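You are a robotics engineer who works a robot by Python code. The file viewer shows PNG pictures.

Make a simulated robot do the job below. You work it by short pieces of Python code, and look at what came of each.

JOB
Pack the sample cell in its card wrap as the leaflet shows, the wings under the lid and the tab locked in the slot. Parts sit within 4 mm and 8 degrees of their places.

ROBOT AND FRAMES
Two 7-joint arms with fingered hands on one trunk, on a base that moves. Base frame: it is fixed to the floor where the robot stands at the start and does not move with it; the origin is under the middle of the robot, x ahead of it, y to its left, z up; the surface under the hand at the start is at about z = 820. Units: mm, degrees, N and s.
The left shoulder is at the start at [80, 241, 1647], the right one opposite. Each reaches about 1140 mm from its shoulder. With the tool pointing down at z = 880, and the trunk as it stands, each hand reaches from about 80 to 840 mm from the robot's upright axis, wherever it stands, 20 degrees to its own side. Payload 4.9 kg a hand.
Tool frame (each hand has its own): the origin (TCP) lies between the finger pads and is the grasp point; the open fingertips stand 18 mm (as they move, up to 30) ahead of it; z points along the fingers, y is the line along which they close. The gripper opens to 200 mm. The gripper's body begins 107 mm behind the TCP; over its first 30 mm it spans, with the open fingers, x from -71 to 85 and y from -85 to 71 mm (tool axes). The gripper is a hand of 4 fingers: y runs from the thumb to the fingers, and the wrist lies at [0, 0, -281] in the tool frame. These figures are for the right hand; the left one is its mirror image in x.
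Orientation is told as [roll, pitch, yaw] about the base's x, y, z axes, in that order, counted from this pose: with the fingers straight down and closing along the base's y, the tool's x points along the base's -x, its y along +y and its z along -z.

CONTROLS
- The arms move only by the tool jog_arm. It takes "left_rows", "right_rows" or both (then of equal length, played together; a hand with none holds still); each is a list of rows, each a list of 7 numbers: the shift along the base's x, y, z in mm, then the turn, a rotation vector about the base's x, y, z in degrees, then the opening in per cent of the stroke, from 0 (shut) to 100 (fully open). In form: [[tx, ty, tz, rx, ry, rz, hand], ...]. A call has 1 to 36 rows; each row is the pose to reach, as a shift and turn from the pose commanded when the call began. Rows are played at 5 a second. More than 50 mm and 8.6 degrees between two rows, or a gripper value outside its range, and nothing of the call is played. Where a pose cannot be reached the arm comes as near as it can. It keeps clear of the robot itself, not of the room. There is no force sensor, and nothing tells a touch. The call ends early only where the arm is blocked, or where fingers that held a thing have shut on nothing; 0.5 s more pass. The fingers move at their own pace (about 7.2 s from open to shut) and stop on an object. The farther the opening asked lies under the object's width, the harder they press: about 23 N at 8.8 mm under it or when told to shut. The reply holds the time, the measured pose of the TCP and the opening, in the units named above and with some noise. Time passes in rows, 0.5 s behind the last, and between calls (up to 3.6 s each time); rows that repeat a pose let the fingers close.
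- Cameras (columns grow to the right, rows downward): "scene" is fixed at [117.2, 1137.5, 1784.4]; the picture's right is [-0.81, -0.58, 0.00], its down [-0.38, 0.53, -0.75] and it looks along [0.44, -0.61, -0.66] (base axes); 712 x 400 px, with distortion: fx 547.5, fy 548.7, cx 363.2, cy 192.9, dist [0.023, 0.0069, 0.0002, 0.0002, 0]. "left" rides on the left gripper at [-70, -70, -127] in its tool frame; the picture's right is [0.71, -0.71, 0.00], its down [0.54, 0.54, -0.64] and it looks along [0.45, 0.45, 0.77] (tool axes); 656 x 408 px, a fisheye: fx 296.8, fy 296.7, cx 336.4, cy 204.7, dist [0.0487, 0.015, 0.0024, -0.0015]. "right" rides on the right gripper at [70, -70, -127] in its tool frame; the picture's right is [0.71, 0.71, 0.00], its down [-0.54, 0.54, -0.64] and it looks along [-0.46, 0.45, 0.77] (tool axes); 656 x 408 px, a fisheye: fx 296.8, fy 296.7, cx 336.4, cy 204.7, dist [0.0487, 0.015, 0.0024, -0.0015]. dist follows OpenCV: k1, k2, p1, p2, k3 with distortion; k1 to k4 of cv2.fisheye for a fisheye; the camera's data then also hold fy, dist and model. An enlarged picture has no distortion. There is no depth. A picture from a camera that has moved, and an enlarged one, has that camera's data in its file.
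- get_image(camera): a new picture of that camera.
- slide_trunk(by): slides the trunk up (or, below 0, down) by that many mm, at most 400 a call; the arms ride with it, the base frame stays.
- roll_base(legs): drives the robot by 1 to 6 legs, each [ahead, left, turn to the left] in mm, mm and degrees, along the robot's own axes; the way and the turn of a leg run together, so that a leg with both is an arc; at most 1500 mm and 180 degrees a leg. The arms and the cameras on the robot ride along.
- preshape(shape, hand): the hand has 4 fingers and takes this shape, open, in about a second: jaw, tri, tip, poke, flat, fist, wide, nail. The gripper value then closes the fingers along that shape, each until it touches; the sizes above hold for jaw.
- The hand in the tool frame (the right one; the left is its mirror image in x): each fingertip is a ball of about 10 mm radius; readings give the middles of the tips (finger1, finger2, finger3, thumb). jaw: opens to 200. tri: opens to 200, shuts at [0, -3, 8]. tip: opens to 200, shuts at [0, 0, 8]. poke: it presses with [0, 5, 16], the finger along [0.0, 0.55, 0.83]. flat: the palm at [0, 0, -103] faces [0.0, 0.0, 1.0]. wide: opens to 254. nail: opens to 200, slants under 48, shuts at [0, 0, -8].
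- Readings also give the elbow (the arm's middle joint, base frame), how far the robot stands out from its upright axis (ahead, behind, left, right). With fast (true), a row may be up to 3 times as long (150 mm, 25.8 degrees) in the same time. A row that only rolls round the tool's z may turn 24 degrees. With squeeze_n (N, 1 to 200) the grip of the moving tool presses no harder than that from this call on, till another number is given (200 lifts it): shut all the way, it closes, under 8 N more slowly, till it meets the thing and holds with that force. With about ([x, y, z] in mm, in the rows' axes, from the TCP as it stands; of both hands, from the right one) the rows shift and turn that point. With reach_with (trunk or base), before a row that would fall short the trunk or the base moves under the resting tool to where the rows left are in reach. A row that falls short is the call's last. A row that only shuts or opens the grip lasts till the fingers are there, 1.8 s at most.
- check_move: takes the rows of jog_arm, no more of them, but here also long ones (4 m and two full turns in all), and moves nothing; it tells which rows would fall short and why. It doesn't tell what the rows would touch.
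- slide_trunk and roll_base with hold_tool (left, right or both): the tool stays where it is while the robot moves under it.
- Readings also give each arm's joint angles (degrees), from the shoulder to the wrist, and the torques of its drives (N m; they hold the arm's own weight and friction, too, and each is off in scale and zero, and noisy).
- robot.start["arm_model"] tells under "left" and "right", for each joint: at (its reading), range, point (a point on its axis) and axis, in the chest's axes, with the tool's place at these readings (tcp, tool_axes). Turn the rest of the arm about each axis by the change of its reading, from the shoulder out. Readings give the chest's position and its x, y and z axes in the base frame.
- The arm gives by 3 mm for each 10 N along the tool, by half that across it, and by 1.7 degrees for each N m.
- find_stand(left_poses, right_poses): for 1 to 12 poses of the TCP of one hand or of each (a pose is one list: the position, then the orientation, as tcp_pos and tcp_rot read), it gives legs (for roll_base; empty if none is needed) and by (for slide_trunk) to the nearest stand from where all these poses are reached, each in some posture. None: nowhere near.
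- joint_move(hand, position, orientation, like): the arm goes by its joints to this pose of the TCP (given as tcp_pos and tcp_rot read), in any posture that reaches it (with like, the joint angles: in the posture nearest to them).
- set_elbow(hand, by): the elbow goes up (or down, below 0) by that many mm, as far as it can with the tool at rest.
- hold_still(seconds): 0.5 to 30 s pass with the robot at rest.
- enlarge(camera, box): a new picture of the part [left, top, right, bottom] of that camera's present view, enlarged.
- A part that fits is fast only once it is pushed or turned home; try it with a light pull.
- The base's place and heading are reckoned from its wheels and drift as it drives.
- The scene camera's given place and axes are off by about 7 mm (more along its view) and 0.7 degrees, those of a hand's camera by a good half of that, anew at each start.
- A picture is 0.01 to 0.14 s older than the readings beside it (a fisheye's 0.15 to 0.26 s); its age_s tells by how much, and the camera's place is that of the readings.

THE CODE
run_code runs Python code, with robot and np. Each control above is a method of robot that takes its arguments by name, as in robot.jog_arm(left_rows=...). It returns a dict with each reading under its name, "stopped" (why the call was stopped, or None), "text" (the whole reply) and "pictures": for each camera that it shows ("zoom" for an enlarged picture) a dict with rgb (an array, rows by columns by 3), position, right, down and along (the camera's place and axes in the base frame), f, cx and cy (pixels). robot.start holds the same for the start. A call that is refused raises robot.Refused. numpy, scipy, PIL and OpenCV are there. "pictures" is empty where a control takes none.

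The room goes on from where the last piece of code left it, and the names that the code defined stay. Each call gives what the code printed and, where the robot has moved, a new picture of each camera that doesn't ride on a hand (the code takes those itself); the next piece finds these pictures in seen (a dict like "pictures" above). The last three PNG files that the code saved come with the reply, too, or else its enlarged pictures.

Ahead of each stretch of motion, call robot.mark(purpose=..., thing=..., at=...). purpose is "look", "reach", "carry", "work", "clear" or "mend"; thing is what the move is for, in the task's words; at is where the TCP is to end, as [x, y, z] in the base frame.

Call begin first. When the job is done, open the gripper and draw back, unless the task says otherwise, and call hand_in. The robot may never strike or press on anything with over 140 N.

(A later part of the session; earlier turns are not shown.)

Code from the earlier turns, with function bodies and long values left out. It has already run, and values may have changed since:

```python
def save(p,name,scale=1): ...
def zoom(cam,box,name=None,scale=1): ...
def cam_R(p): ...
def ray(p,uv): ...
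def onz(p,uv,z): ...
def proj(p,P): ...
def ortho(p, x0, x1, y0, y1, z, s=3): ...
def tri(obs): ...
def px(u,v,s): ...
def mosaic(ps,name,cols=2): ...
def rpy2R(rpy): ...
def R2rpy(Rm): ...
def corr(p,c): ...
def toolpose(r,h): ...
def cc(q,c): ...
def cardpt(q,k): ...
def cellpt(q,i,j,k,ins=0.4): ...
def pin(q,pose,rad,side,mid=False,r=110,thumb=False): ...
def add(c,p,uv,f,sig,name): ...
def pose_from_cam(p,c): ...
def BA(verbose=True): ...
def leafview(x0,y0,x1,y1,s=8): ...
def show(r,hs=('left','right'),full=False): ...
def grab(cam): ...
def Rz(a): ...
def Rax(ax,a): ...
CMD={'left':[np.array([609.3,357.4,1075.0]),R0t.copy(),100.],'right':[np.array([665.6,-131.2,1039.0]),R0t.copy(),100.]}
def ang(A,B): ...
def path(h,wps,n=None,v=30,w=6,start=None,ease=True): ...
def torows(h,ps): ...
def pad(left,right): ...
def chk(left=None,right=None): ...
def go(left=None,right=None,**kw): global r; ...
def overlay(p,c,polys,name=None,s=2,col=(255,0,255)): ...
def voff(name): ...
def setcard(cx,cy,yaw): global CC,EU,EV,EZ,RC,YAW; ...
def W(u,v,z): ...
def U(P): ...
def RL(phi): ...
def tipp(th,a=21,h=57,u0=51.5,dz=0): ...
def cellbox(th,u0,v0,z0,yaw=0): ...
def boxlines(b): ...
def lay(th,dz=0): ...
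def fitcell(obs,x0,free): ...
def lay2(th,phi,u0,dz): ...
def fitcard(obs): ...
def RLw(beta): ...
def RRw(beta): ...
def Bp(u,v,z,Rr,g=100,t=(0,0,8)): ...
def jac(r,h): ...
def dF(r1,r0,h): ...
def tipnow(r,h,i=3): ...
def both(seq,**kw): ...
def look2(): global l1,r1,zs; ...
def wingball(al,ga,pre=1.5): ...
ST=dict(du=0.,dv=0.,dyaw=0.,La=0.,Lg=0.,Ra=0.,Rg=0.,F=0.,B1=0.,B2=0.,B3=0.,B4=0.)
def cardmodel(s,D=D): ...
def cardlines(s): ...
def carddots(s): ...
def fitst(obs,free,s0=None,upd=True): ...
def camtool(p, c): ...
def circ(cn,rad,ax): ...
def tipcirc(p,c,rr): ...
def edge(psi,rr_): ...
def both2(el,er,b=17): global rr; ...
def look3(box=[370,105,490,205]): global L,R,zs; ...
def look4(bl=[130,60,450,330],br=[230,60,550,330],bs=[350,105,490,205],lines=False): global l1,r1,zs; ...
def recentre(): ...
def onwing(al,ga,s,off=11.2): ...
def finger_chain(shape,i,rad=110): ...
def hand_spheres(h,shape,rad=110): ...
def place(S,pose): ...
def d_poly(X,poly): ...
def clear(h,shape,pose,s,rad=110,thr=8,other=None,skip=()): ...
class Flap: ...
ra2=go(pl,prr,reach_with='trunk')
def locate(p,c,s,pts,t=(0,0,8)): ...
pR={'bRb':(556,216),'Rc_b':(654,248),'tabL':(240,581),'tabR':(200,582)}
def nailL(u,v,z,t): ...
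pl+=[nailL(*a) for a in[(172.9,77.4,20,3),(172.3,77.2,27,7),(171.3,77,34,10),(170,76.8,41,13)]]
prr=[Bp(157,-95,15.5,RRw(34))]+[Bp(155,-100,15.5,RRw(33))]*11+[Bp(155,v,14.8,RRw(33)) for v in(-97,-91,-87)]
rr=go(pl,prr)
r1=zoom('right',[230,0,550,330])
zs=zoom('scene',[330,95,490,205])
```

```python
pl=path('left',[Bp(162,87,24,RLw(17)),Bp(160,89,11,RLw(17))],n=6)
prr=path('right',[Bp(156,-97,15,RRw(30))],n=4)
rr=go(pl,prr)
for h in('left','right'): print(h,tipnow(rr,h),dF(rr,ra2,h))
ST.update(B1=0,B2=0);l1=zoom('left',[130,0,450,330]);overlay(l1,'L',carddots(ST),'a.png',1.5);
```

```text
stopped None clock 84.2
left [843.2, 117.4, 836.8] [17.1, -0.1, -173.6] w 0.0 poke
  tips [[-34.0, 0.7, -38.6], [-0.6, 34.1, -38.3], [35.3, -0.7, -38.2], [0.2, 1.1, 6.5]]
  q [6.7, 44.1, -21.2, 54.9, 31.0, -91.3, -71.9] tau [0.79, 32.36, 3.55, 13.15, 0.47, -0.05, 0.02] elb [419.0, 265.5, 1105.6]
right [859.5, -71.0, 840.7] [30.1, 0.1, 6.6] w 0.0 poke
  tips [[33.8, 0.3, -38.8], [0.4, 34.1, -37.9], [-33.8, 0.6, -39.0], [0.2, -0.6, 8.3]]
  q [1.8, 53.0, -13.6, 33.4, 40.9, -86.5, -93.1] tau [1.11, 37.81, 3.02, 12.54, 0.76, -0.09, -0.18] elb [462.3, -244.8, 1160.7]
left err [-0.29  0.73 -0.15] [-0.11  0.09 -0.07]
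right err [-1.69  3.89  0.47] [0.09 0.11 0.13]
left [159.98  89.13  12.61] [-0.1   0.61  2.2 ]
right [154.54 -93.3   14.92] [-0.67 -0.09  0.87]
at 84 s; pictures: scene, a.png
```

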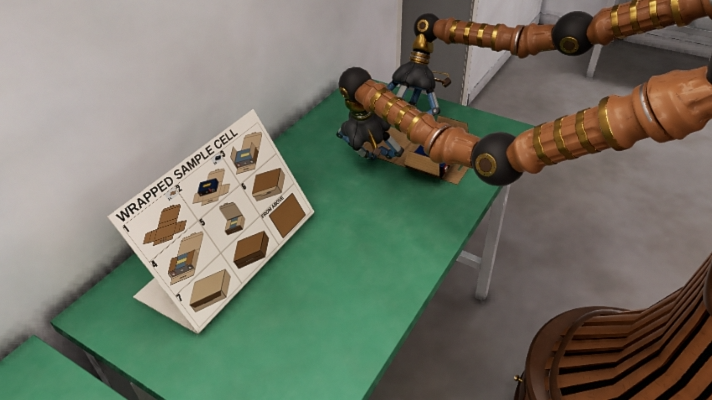

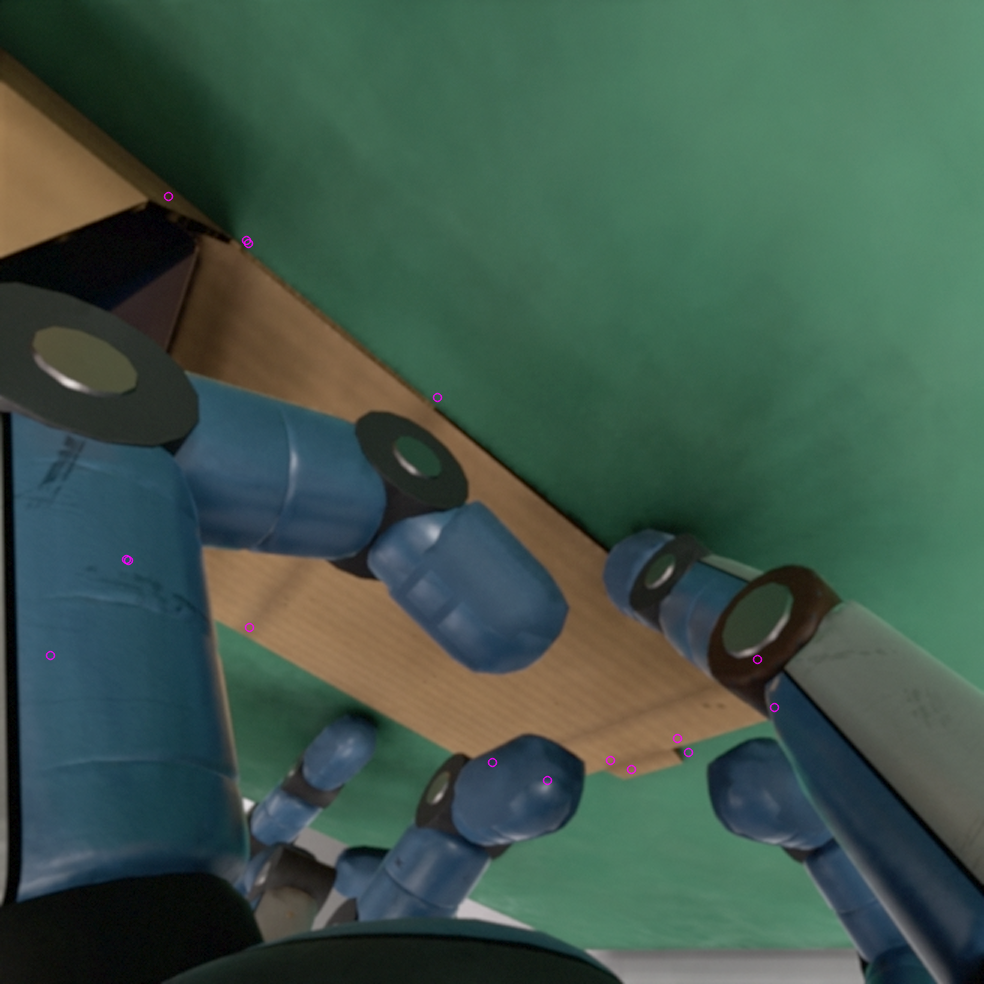

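```python
pl=[Bp(160,v,z,RLw(17)) for v,z in[(85,11.3),(81.5,11.3),(78.5,11.5),(76.5,12.2),(75.5,15),(75.2,19)]]+[Bp(159.6,75,23,RLw(17)),Bp(159.2,75,27,RLw(17))]
prr=[Bp(156,-98,14,RRw(30))]+[Bp(157,-98.5,12.5,RRw(30))]
rr=go(pl,prr)
for h in('left','right'): print(h,tipnow(rr,h),dF(rr,ra2,h))
ST.update(B1=5,B2=3);r1=zoom('right',[230,0,550,330]);zs=zoom('scene',[330,95,490,205]);overlay(r1,'R',carddots(ST),'a.png',1.2);overlay(zs,'S',carddots(ST),'c.png',1.5);
```

```text
stopped None clock 86.3
left [842.7, 104.2, 851.0] [17.0, 0.0, -173.6] w 0.0 poke
  tips [[-34.0, 0.7, -38.6], [-0.6, 34.1, -38.3], [35.3, -0.7, -38.2], [0.1, -0.3, 10.3]]
  q [5.8, 44.4, -21.2, 56.3, 30.9, -92.5, -70.2] tau [-1.2, 34.0, 3.53, 14.34, 1.34, 0.13, 0.11] elb [419.0, 257.9, 1102.2]
right [860.8, -72.2, 838.0] [30.1, 0.1, 6.6] w 0.0 poke
  tips [[33.8, 0.3, -38.8], [0.4, 34.1, -37.9], [-33.8, 0.6, -39.0], [0.2, -0.6, 8.3]]
  q [1.7, 53.8, -13.5, 31.7, 41.0, -85.7, -93.8] tau [1.3, 39.03, 2.95, 12.01, 0.76, -0.15, -0.15] elb [465.8, -245.1, 1165.6]
left err [-1.57  1.53 -1.95] [ 0.   -0.   -0.07]
right err [-1.55  4.07  0.27] [0.09 0.11 0.13]
left [157.91  76.31  22.76] [ 0.35  3.13 -0.19]
right [155.7  -94.64  12.22] [-0.45  0.29  0.09]
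at 86 s; pictures: scene, a.png, c.png
```

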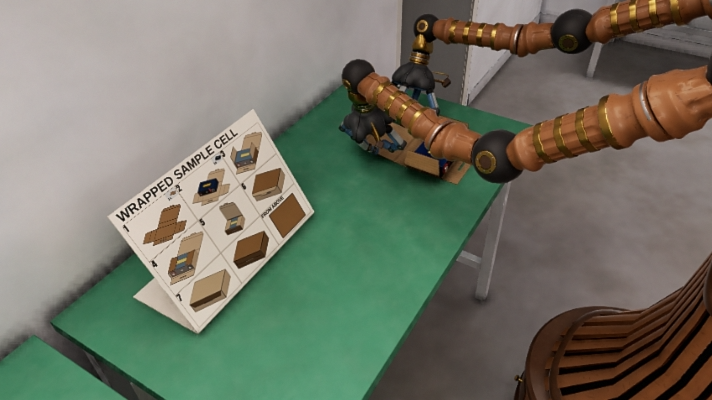

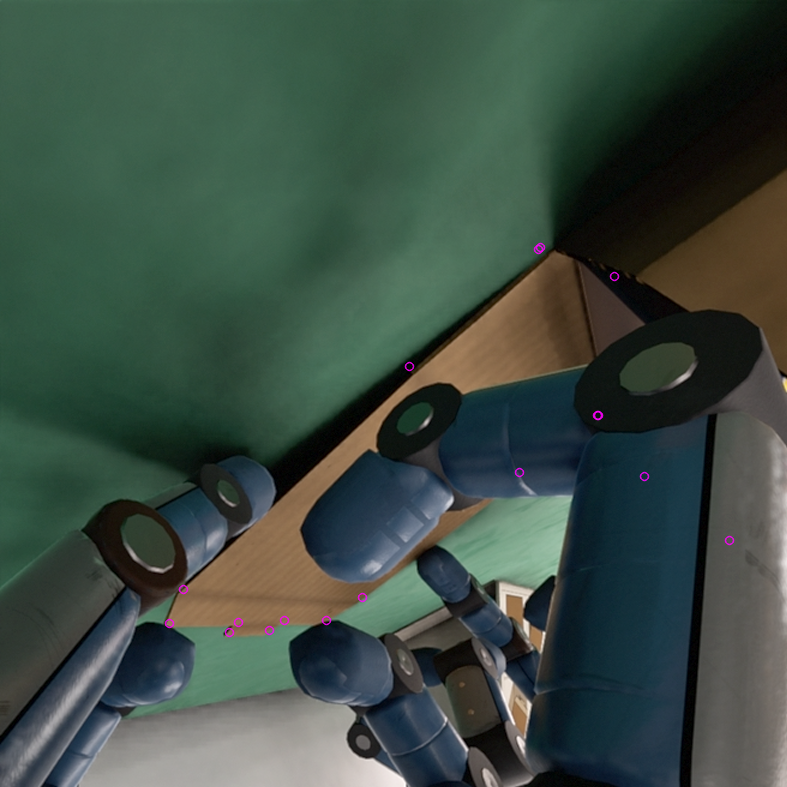

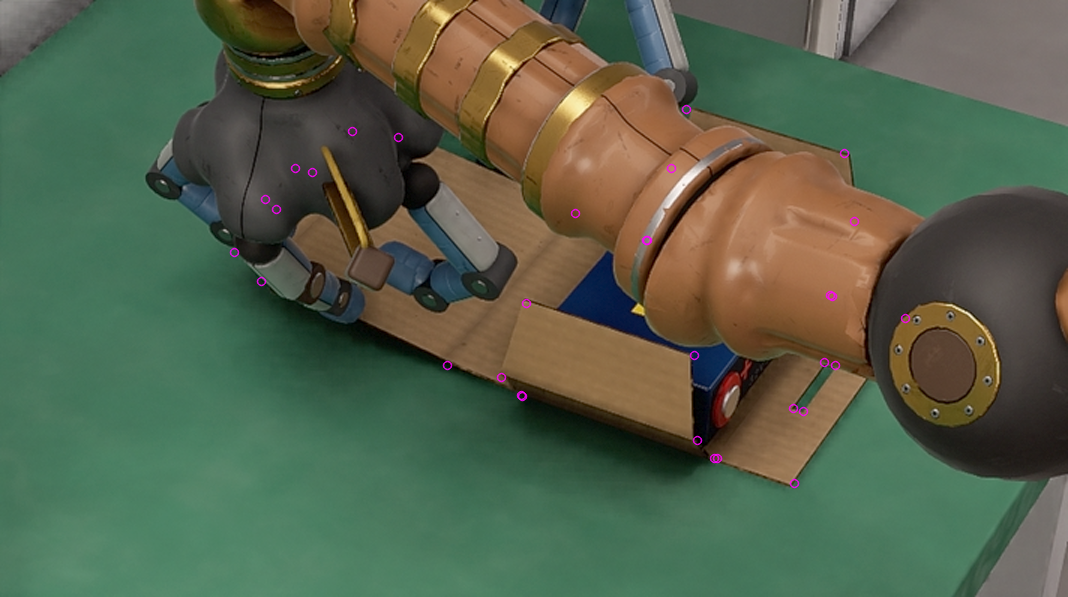

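```python
prr=[Bp(u,v,z,RRw(30)) for u,v,z in[(157,-95,13),(157,-92,13.5),(157,-90,14.5),(156.5,-89,19),(155.6,-88.3,24),(154.4,-87.8,29),(152.9,-87.4,35),(152.9,-87,35)]]
pl=[Bp(u,v,z,RLw(b)) for u,v,z,b in[(159.2,75,27.5,17),(159.1,75,28.5,17),(159,75,29,17),(158.5,75,33,17),(157.6,75,38,17),(156.4,75.5,43,17),(155,78,48,17),(155,86,48,19),(156,96,42,24),(157,101,30,29),(158,100,19,33),(158,98,13.5,35)]]
rr=go(pl,prr)
for h in('left','right'): print(h,tipnow(rr,h),dF(rr,ra2,h))
ST.update(B1=13,B2=8);l1=zoom('left',[130,0,450,330]);zs=zoom('scene',[330,95,490,205]);overlay(l1,'L',carddots(ST),'a.png',1.2);overlay(zs,'S',carddots(ST),'c.png',1.5);
```

```text
stopped None clock 89.2
left [840.6, 128.7, 836.4] [35.2, 0.0, -173.7] w 0.0 poke
  tips [[-34.0, 0.7, -38.6], [-0.6, 34.1, -38.3], [35.3, -0.7, -38.2], [0.3, -0.5, 7.6]]
  q [10.0, 41.0, -13.5, 53.5, 43.7, -88.6, -82.2] tau [1.79, 31.47, 2.41, 14.07, 1.16, 0.04, 0.1] elb [400.6, 287.9, 1081.9]
right [855.4, -61.6, 860.6] [30.1, 0.1, 6.6] w 0.0 poke
  tips [[33.8, 0.3, -38.8], [0.4, 34.1, -37.9], [-33.8, 0.6, -39.0], [-0.3, 2.1, 6.9]]
  q [1.9, 51.2, -13.6, 40.0, 40.6, -89.9, -89.7] tau [1.29, 37.44, 2.59, 12.59, 1.13, -0.46, -0.08] elb [450.6, -244.0, 1148.9]
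left err [ 0.36  1.08 -1.95] [-0.2  -0.02 -0.17]
right err [-1.58  3.71  0.37] [0.09 0.11 0.13]
left [158.77  99.64  11.6 ] [0.39 1.17 0.8 ]
right [152.02 -81.86  37.38] [ 0.84 -0.2  -0.23]
at 89 s; pictures: scene, a.png, c.png
```

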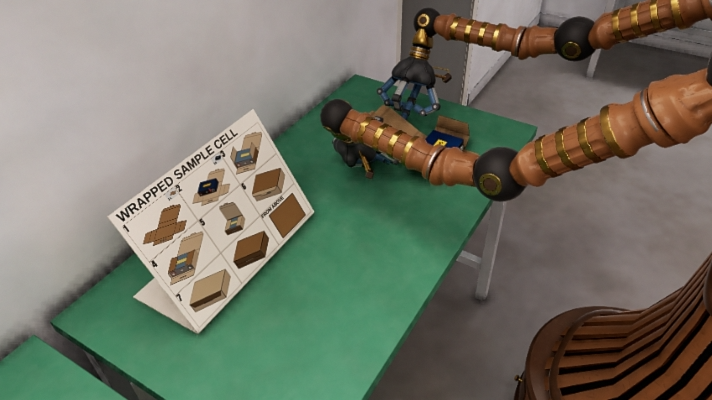

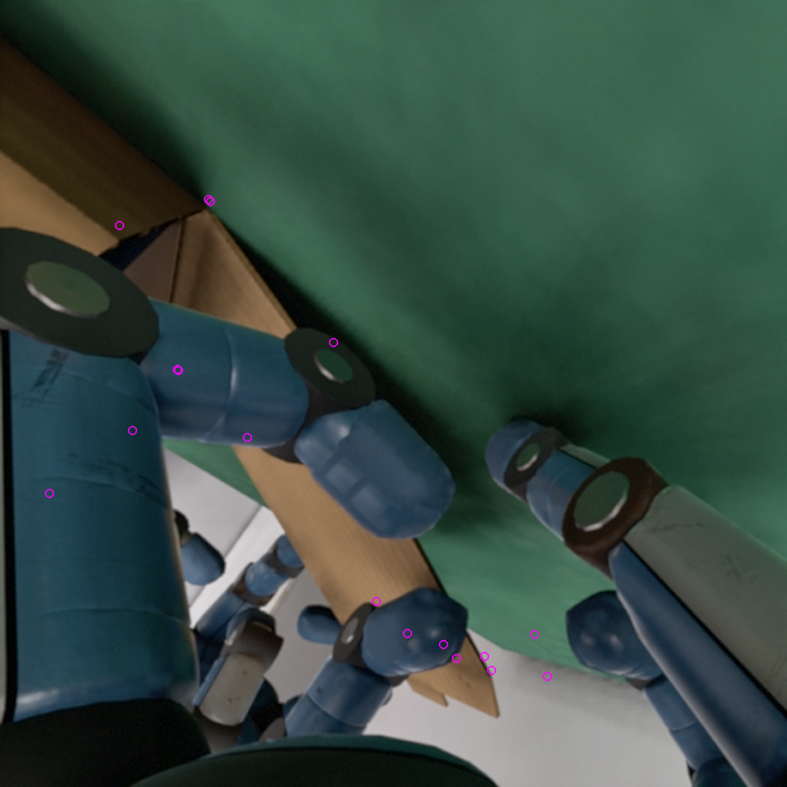

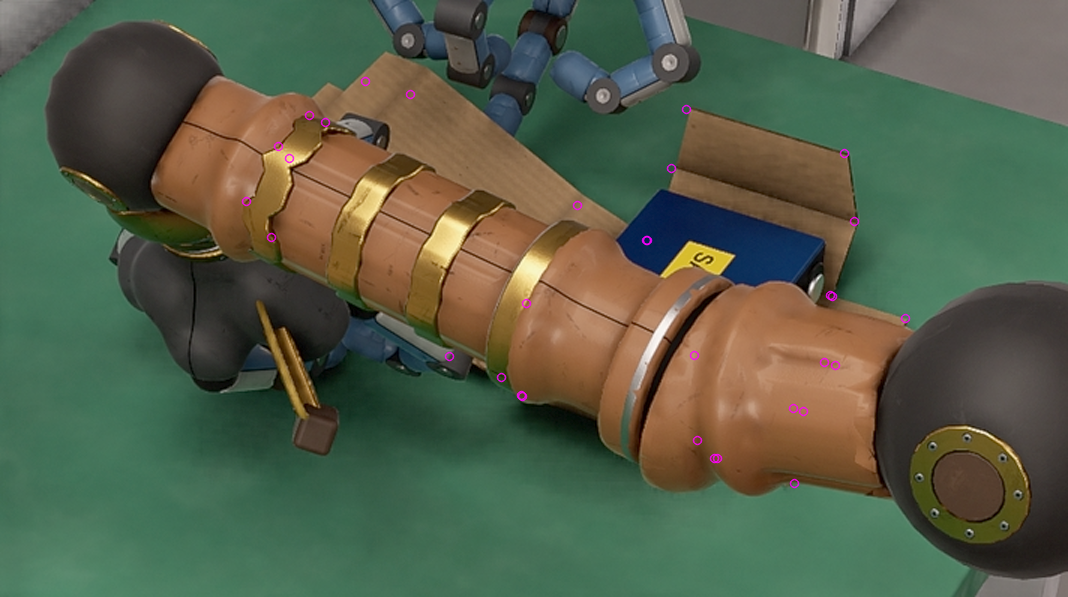

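```python
robot.mark(purpose='work',thing='lid of the card wrap',at=Bp(-38,-18,54,RRw(20))[0].tolist())
def RLc(b,roll=45): return RLw(b)@Rz(roll)
for ro in(45,-45): print(ro,(RLc(65,ro)@[-70,-70,-127])@RC)
RO=[ro for ro in(45,-45) if ((RLc(65,ro)@[-70,-70,-127])@RC)[0]<-50][0]
pl=path('left',[Bp(158,140,30,RLw(37)),Bp(140,185,95,RLc(48,RO/2)),Bp(110,200,160,RLc(60,RO))],n=12)
prr=[Bp(153.5,-84,36,RRw(32)),Bp(154,-79,38,RRw(34)),Bp(155,-75,41,RRw(36))]
prr+=path('right',[Bp(156,-72,60,RRw(40)),Bp(155,-71,95,RRw(40))],start=prr[-1],n=9)
for a,b in zip(pl,prr): print(clear('left','poke',a,dict(ST,B1=20,B2=12),other=('right','poke',b,110)))
chk(pl,prr);rr=go(pl,prr)
r=robot.preshape(shape='jaw',hand='left')
ST.update(B1=33,B2=21);look4(bl=[130,60,550,330],br=[180,60,550,380],bs=[330,75,490,205])
```

```text
45 [ -0.   156.94 -36.05]
-45 [-98.99 115.1   53.67]
[]
[]
[]
[]
[]
[]
[]
[]
[]
[]
[]
[]
12 every row is in reach
left fingertips at the last pose, as now bent (base frame): [[754.0, 245.0, 1022.0], [802.0, 249.0, 1022.0], [800.0, 274.0, 980.0], [781.0, 219.0, 978.0]]
right fingertips at the last pose, as now bent (base frame): [[826.0, -76.0, 950.0], [857.0, -45.0, 971.0], [893.0, -68.0, 950.0], [856.0, -41.0, 916.0]]
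stopped None clock 92.7
left [780.0, 225.4, 981.9] [50.5, -37.9, -146.7] w 0.0 poke
  tips [[-34.0, 0.7, -38.6], [-0.6, 34.1, -38.3], [35.3, -0.7, -38.2], [0.3, -0.5, 7.6]]
  q [16.1, 35.8, 4.4, 69.7, 60.3, -109.3, -38.2] tau [0.93, 30.29, 0.21, 13.34, 1.64, 0.13, 0.01] elb [362.5, 327.4, 1057.2]
right [856.9, -47.4, 919.9] [40.1, 0.1, 6.7] w 0.0 poke
  tips [[33.8, 0.3, -38.8], [0.4, 34.1, -37.9], [-33.8, 0.6, -39.0], [0.0, 0.4, 8.5]]
  q [2.2, 51.9, -8.8, 42.3, 47.1, -94.8, -89.9] tau [2.88, 37.67, 3.04, 12.73, 1.02, -0.28, -0.06] elb [458.6, -247.8, 1153.5]
left err [-0.78 -0.49 -0.4 ] [0.1  0.23 0.1 ]
right err [-0.49  2.91  0.47] [0.09 0.11 0.23]
at 94 s; pictures: scene, a.png, b.png, c.png
```

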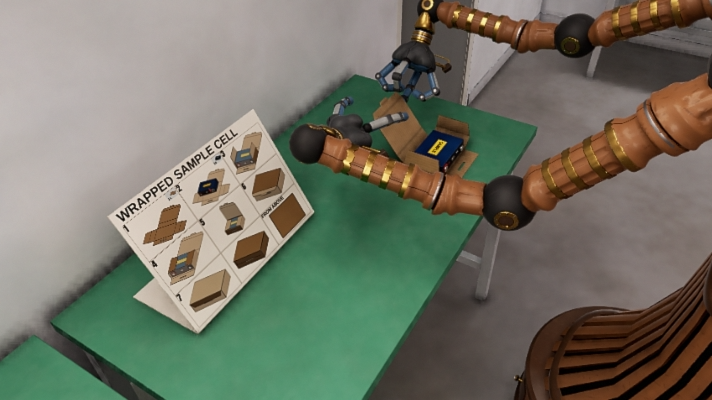

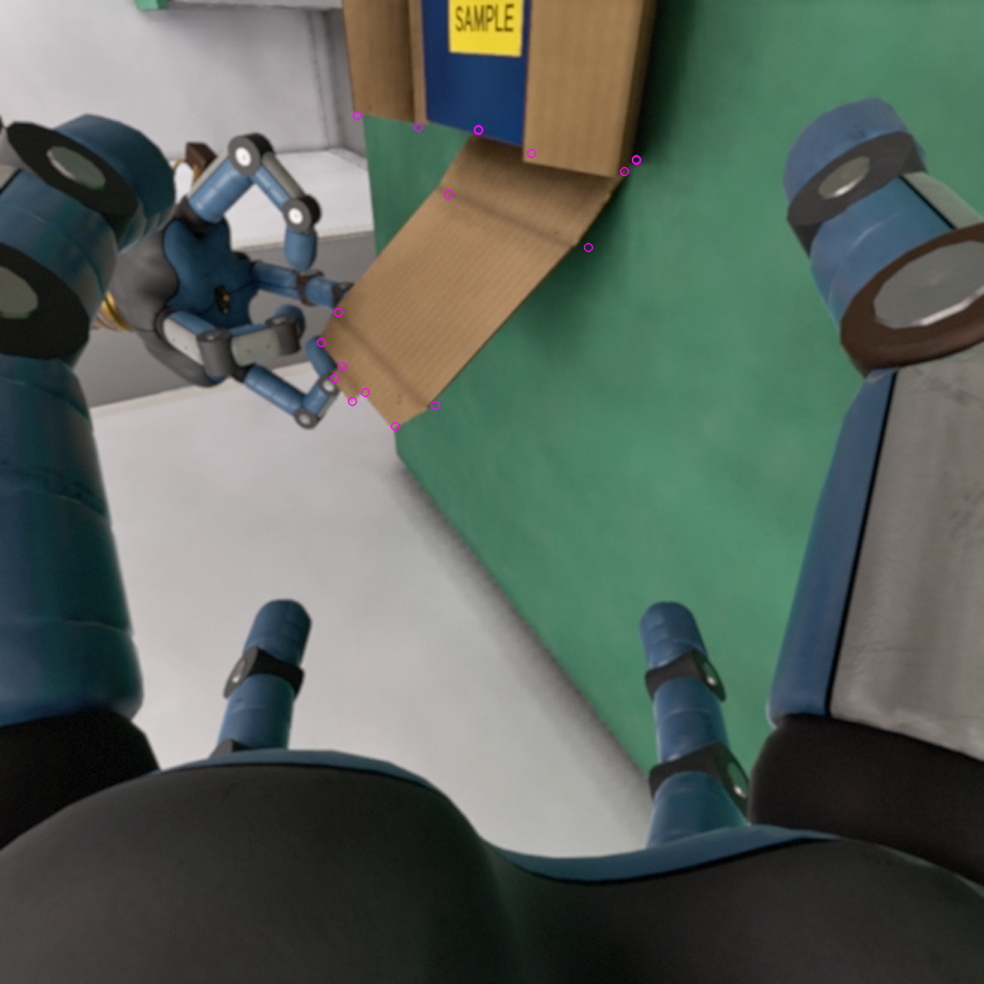

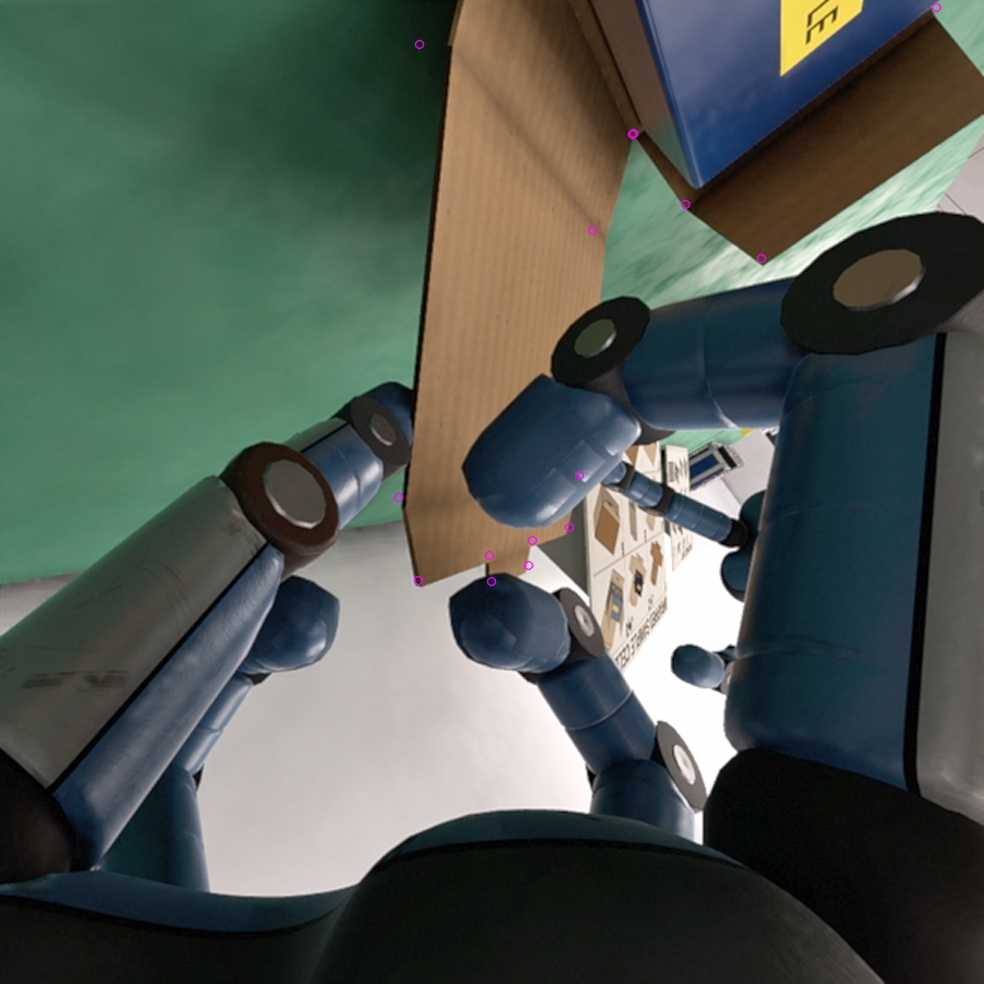

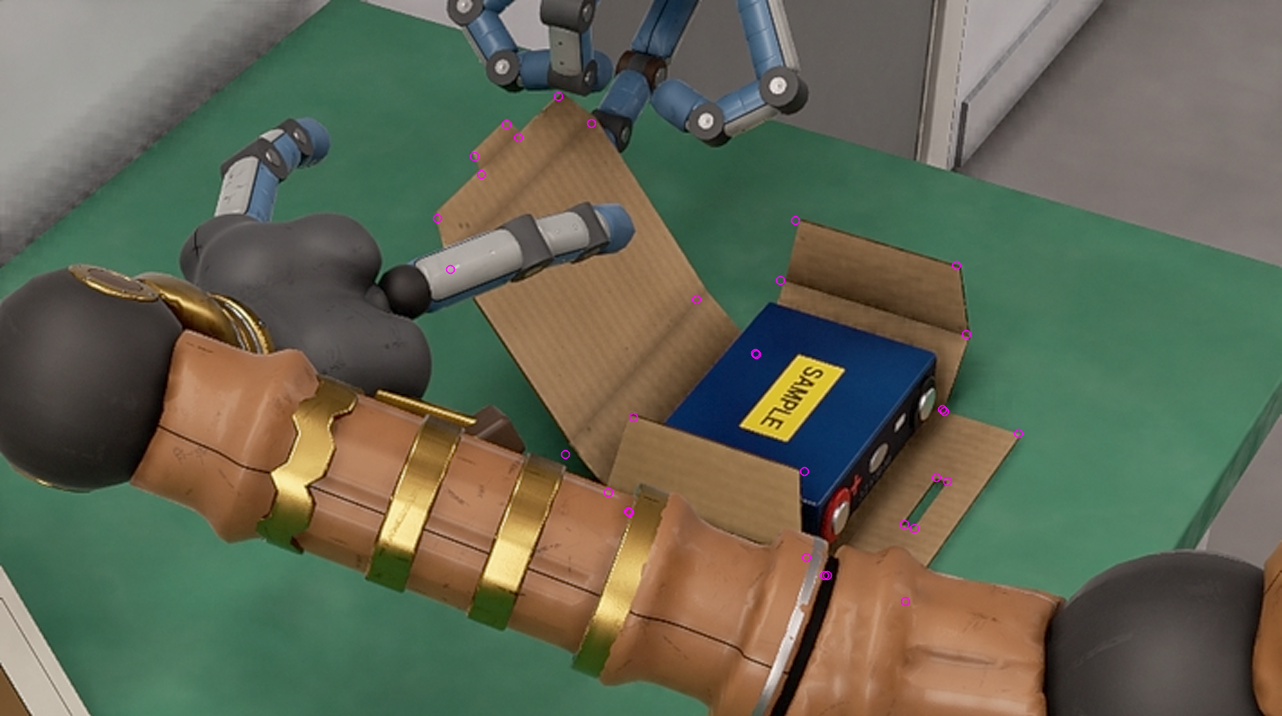

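```python
pR={'bLb':(637,131),'Lw_b':(763,265),'lipR':(422,586),'lidR':(404,503),'bkR':(451,46),'bkL':(606,232)};pL={'Rw_b':(363,115),'Lw_b':(523,163),'Lc_b':(617,177),'lipL':(396,429),'lidL':(431,406)}
fitst([(zs,'S',1.8,{'lipL':(439,215),'lipR':(560,94),'tabR':(508,121),'fR':(1019,434),'Lw_f':(799,471),'Lw_b':(630,415),'Rw_b':(799,220),'Rw_f':(960,265)}),(r1,'R',1.5,pR),(l1,'L',1.5,pL)],['du','dv','dyaw','B1','B2','La','Ra','bk','lid'])
recentre();locate(l1,'L',1.5,pL);locate(r1,'R',1.5,pR)
CMD['right'][0]=CMD['right'][0]+RC@[0,3.2,0]
way=[(155,95,-68,40),(140,124,-68,40),(110,141,-68,40),(70,149,-66,40),(20,143,-52,35),(-18,120,-36,28),(-42,87,-24,22),(-48,54,-20,20),(-42,87,-24,22),(-15,122,-38,28),(25,145,-52,35),(70,152,-55,38),(105,152,-45,40),(112,162,-15,40)]
fl=Flap([36,18,0,0],[2,0,0,0]);sim=fl.run([w[:2] for w in way])
for (u,z,v,b),th in zip(way[1:],sim): print(u,z,clear('right','poke',Bp(u,v,z,RRw(b)),dict(ST,B1=th[0],B2=th[1],B3=th[2],B4=th[3]),skip=['th.2'],other=('left','jaw',CMD['left'],110)))
```

```text
{'du': 0.21, 'dv': -0.49, 'dyaw': -0.84, 'B1': 41.16, 'B2': 10.19, 'La': 50.11, 'Ra': 50.41, 'bk': 43.96, 'lid': 112.31} res [-1.2 -0.4  0.4 -0.2 -0.7  0.4 -0.3  0.6  1.2 -0.9  0.9 -0.4  0.1 -0.1 -0.5  0.5 -0.6  1.9  0.3 -1.8 -0.2  0.1  0.5 -0.3 -0.6 -1.4  0.3  1.4 -2.9  0.6  1.9 -0.5  1.1
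  1.1 -0.8 -0.9  0.7 -0.1] voff [ 0.1 -0.2  0.4 -2.3  2.1  2.1  1.6 -0.7 -1.7]
left true [105.3  203.69 161.59] cmd [106.84 202.08 160.  ] diff [-1.54  1.62  1.59] res [-2.7  0.8  1.8 -0.3  0.8  1.2 -0.7 -1.3  0.8 -0.5]
right true [155.53 -65.99  94.39] cmd [155.81 -68.23  95.  ] diff [-0.28  2.25 -0.61] res [-0.5  1.9  0.3 -1.8 -0.1  0.1  0.6 -0.3 -0.6 -1.4  0.3  1.4]
[140. 124.] [43. 23. -0.  0.] [7. 0. 0. 0.] (np.int64(1), 107, np.float64(0.4))
[110. 141.] [55. 25. -0.  0.] [17.  0.  0.  0.] (np.int64(1), 108, np.float64(0.4))
[ 70. 149.] [69. 27. -0.  0.] [28.  0.  0.  0.] (np.int64(1), 107, np.float64(0.4))
[ 20. 143.] [88. 29. -0.  0.] [43.  0.  0.  0.] (np.int64(1), 105, np.float64(0.5))
[-18. 120.] [94. 44. -0.  0.] [48.  8.  0.  0.] (np.int64(1), 102, np.float64(0.6))
[-42.  87.] [94. 67. -0.  0.] [48. 27.  0.  0.] (np.int64(1), 102, np.float64(0.7))
[-48.  54.] [94. 87. -0.  0.] [48. 42.  0.  0.] (np.int64(1), 99, np.float64(0.8))
[-42.  87.] [92. 70. -0.  0.] [48. 42.  0.  0.] (np.int64(1), 104, np.float64(0.5))
[-15. 122.] [79. 62. -0.  0.] [48. 42.  0.  0.] (np.int64(1), 110, np.float64(0.3))
[ 25. 145.] [66. 54.  0.  0.] [48. 42.  0.  0.] (np.int64(2), 1, np.float64(0.2))
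[ 70. 152.] [54. 46.  0.  0.] [48. 42.  0.  0.] (np.int64(2), 2, np.float64(0.1))
[105. 152.] [48. 42. -0. -0.] [48. 42.  0.  0.] None
[112. 162.] [48. 42. -0. -0.] [48. 42.  0.  0.] None
140 124 ['th.1-lid 2', 'th.1-lip 2']
110 141 ['th.1-lid 3', 'th.1-lip 3']
70 149 ['th.1-lid 3', 'th.1-lip 3']
20 143 ['th.1-lid 2', 'th.1-lip 2']
-18 120 ['th.1-lid 7', 'th.1-lip 7']
-42 87 []
-48 54 []
-42 87 []
-15 122 ['th.1-lid 8', 'th.1-lip 7']
25 145 ['th.1-lid 5', 'th.1-lip 3']
70 152 ['th.1-lid 4', 'th.1-lip 0']
105 152 []
112 162 []
at 94 s; pictures: none, as the robot has not moved
```

```python
ST.pop('bk');ST.pop('lid')
prr=path('right',[Bp(u,v,z,RRw(b)) for u,z,v,b in way[1:8]],n=18);prr+=[prr[-1]]*3
pl=[[CMD['left'][0],CMD['left'][1],g] for g in np.linspace(97,42,len(prr))]
chk(pl,prr);rr=go(pl,prr)
ST.update(B1=93,B2=88);look4(bl=[180,0,480,220],br=[180,0,550,330],bs=[350,95,490,205])
```

```text
21 every row is in reach
left fingertips at the last pose, as now bent (base frame): [[708.0, 172.0, 1045.0], [862.0, 190.0, 1045.0], [853.0, 266.0, 911.0], [699.0, 249.0, 911.0]]
right fingertips at the last pose, as now bent (base frame): [[617.0, -37.0, 917.0], [647.0, -1.0, 928.0], [684.0, -30.0, 917.0], [649.0, -17.0, 874.0]]
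stopped None clock 99.8
left [780.2, 225.5, 980.6] [50.5, -37.9, -146.7] w 82.9 jaw
  tips [[-51.4, 0.5, 8.4], [0.2, 52.1, 7.9], [51.2, 0.9, 8.8], [0.4, -51.9, 8.4]]
  q [16.0, 35.9, 4.4, 69.4, 60.2, -109.1, -38.3] tau [1.3, 30.07, 0.73, 13.68, 1.73, -0.03, 0.04] elb [358.6, 326.6, 1058.6]
right [648.5, -20.4, 881.1] [20.1, 0.1, 5.4] w 0.0 poke
  tips [[33.8, 0.3, -38.8], [0.4, 34.1, -37.9], [-33.8, 0.6, -39.0], [-0.2, 0.8, 8.3]]
  q [2.3, 22.1, -18.8, 96.1, 28.7, -110.6, -68.2] tau [1.68, 22.55, 2.84, 11.25, 0.05, 0.08, -0.06] elb [285.6, -236.2, 996.9]
left err [-0.58 -0.39 -1.7 ] [0.1  0.23 0.1 ]
right err [-1.03 -0.49  1.28] [ 0.09  0.11 -0.23]
at 100 s; pictures: scene, a.png, b.png, c.png
```

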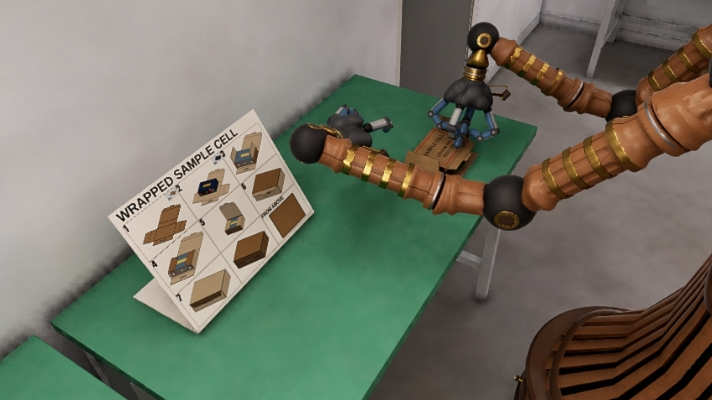

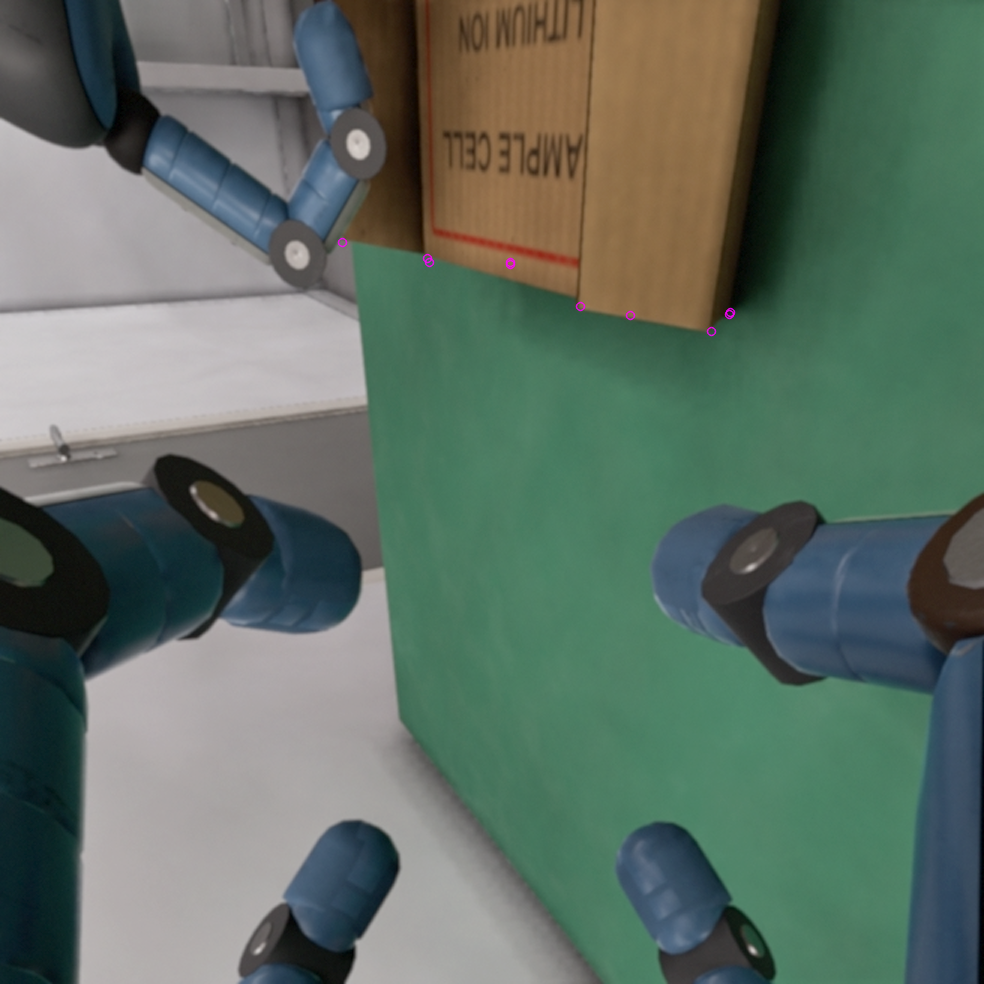

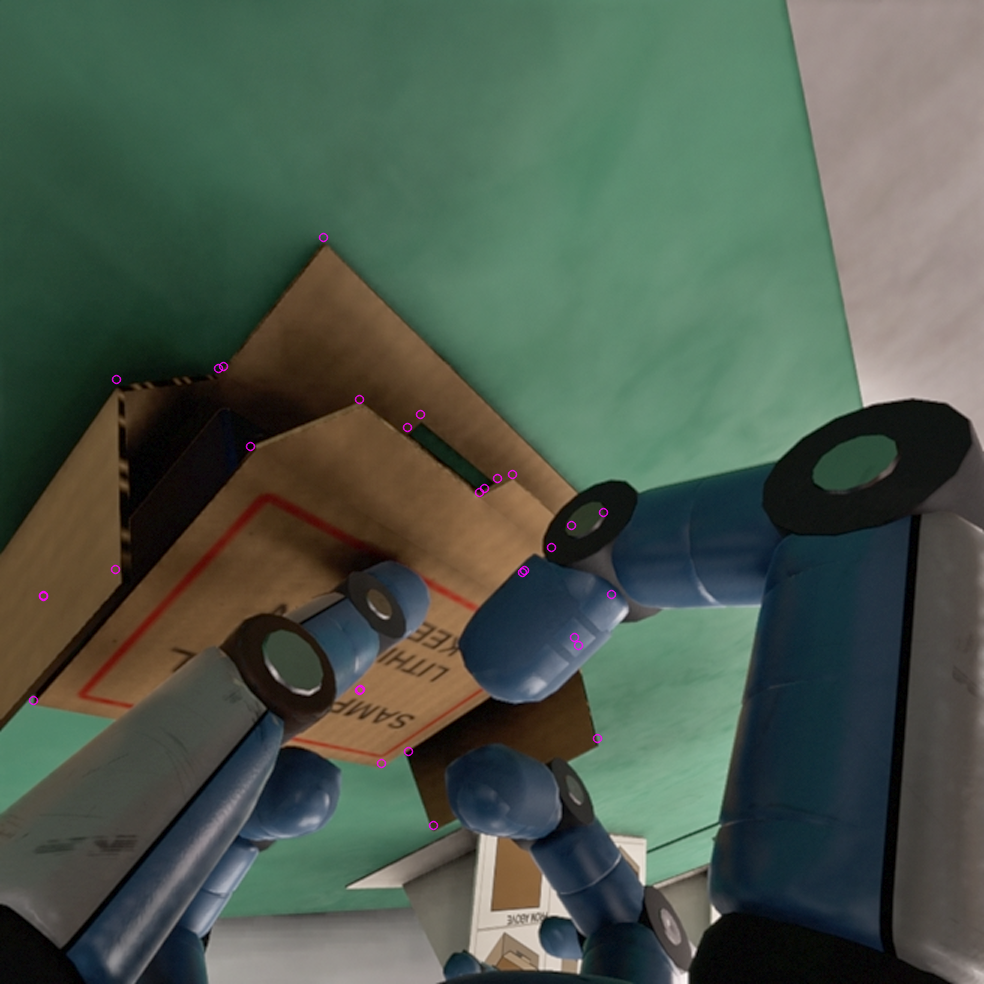

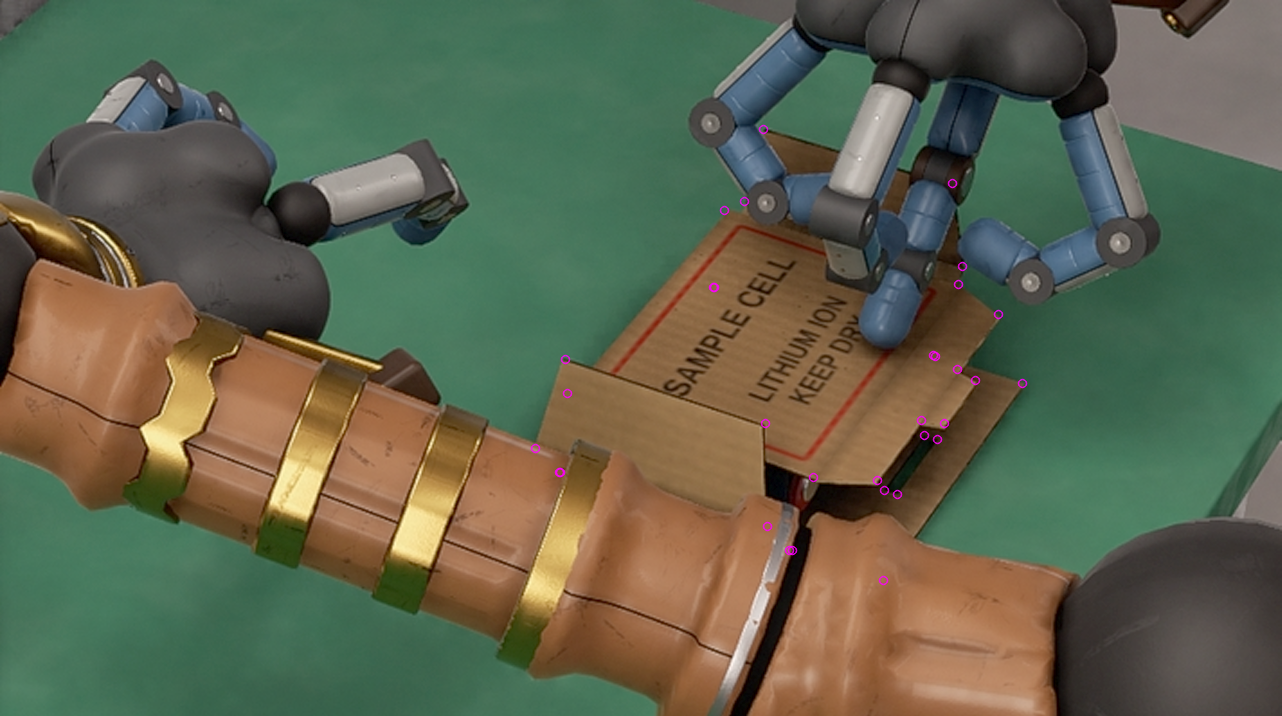

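```python
fitst([(zs,'S',1.8,{'lipL':(877,484),'lipR':(999,317),'tabR':(976,383),'tabL':(944,427),'fR':(1023,383),'lidL':(813,481),'Lw_f':(765,424),'Lw_b':(565,359)}),(r1,'R',1.5,{'fR':(327,244),'lipR':(361,404),'lidR':(250,447),'bkR':(33,701),'bkL':(382,764),'Lw_b':(434,829),'tabR':(514,480),'Rc_f':(121,389)})],['du','dv','dyaw','B1','B2','bk','lid','lip','tab'],upd=False)
robot.mark(purpose='reach',thing='lip and tab of the card wrap',at=W(80,55,160).tolist())
prr=path('right',[Bp(u,v,z,RRw(b)) for u,z,v,b in way[8:]],n=15)
pl=path('left',[Bp(85,125,152,RLc(65,RO),22)],n=15)
chk(pl,prr);rr=go(pl,prr)
ST.update(B1=48,B2=42);look4(bl=[180,0,500,330],br=[180,0,550,330],bs=[340,75,490,205])
```

```text
{'du': -0.36, 'dv': 0.46, 'dyaw': -0.11, 'B1': 93.58, 'B2': 87.36, 'bk': 42.06, 'lid': 113.17, 'lip': 23.52, 'tab': 9.26} res [ 0.1 -0.4 -0.3  0.2 -0.3  0.1  0.1 -0.3 -0.2  0.5  0.  -0.1  0.2  0.   0.1 -0.  -0.2  0.1  0.1 -0.2  0.6  0.6  0.6 -0.1 -0.3  0.1 -0.1  0.4 -0.3 -0.7 -0.3 -0.4] voff [ 0.1  0.1 -0.1  0.  -0.  -0.  -0.8 -0.4 -1.8]
15 every row is in reach
left fingertips at the last pose, as now bent (base frame): [[732.0, 122.0, 1003.0], [805.0, 128.0, 1003.0], [801.0, 158.0, 937.0], [729.0, 152.0, 937.0]]
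right fingertips at the last pose, as now bent (base frame): [[777.0, -30.0, 1017.0], [808.0, 0.0, 1038.0], [844.0, -23.0, 1017.0], [808.0, 4.0, 981.0]]
stopped None clock 103.9
left [765.2, 147.0, 973.9] [56.7, -39.7, -151.7] w 43.6 jaw
  tips [[-30.6, 0.0, 8.0], [-0.2, 32.1, 8.2], [31.1, 0.0, 7.7], [-0.1, -31.2, 7.9]]
  q [10.3, 30.9, 5.3, 73.7, 64.7, -104.8, -36.2] tau [0.93, 27.85, 0.57, 13.92, 1.82, 0.14, 0.09] elb [338.7, 291.9, 1032.9]
right [808.4, -1.1, 986.1] [39.8, 0.1, 5.4] w 0.0 poke
  tips [[33.8, 0.3, -38.8], [0.4, 34.1, -37.9], [-33.8, 0.6, -39.0], [0.2, -0.8, 7.7]]
  q [0.3, 44.3, -9.0, 66.1, 47.8, -103.1, -74.9] tau [1.89, 35.11, 3.19, 12.38, 0.86, 0.07, -0.07] elb [422.8, -231.6, 1104.4]
left err [-1.48 -0.37  0.22] [ 0.   -0.17 -0.17]
right err [-0.1   0.54 -0.33] [-0.21  0.08 -0.23]
at 104 s; pictures: scene, a.png, b.png, c.png
```

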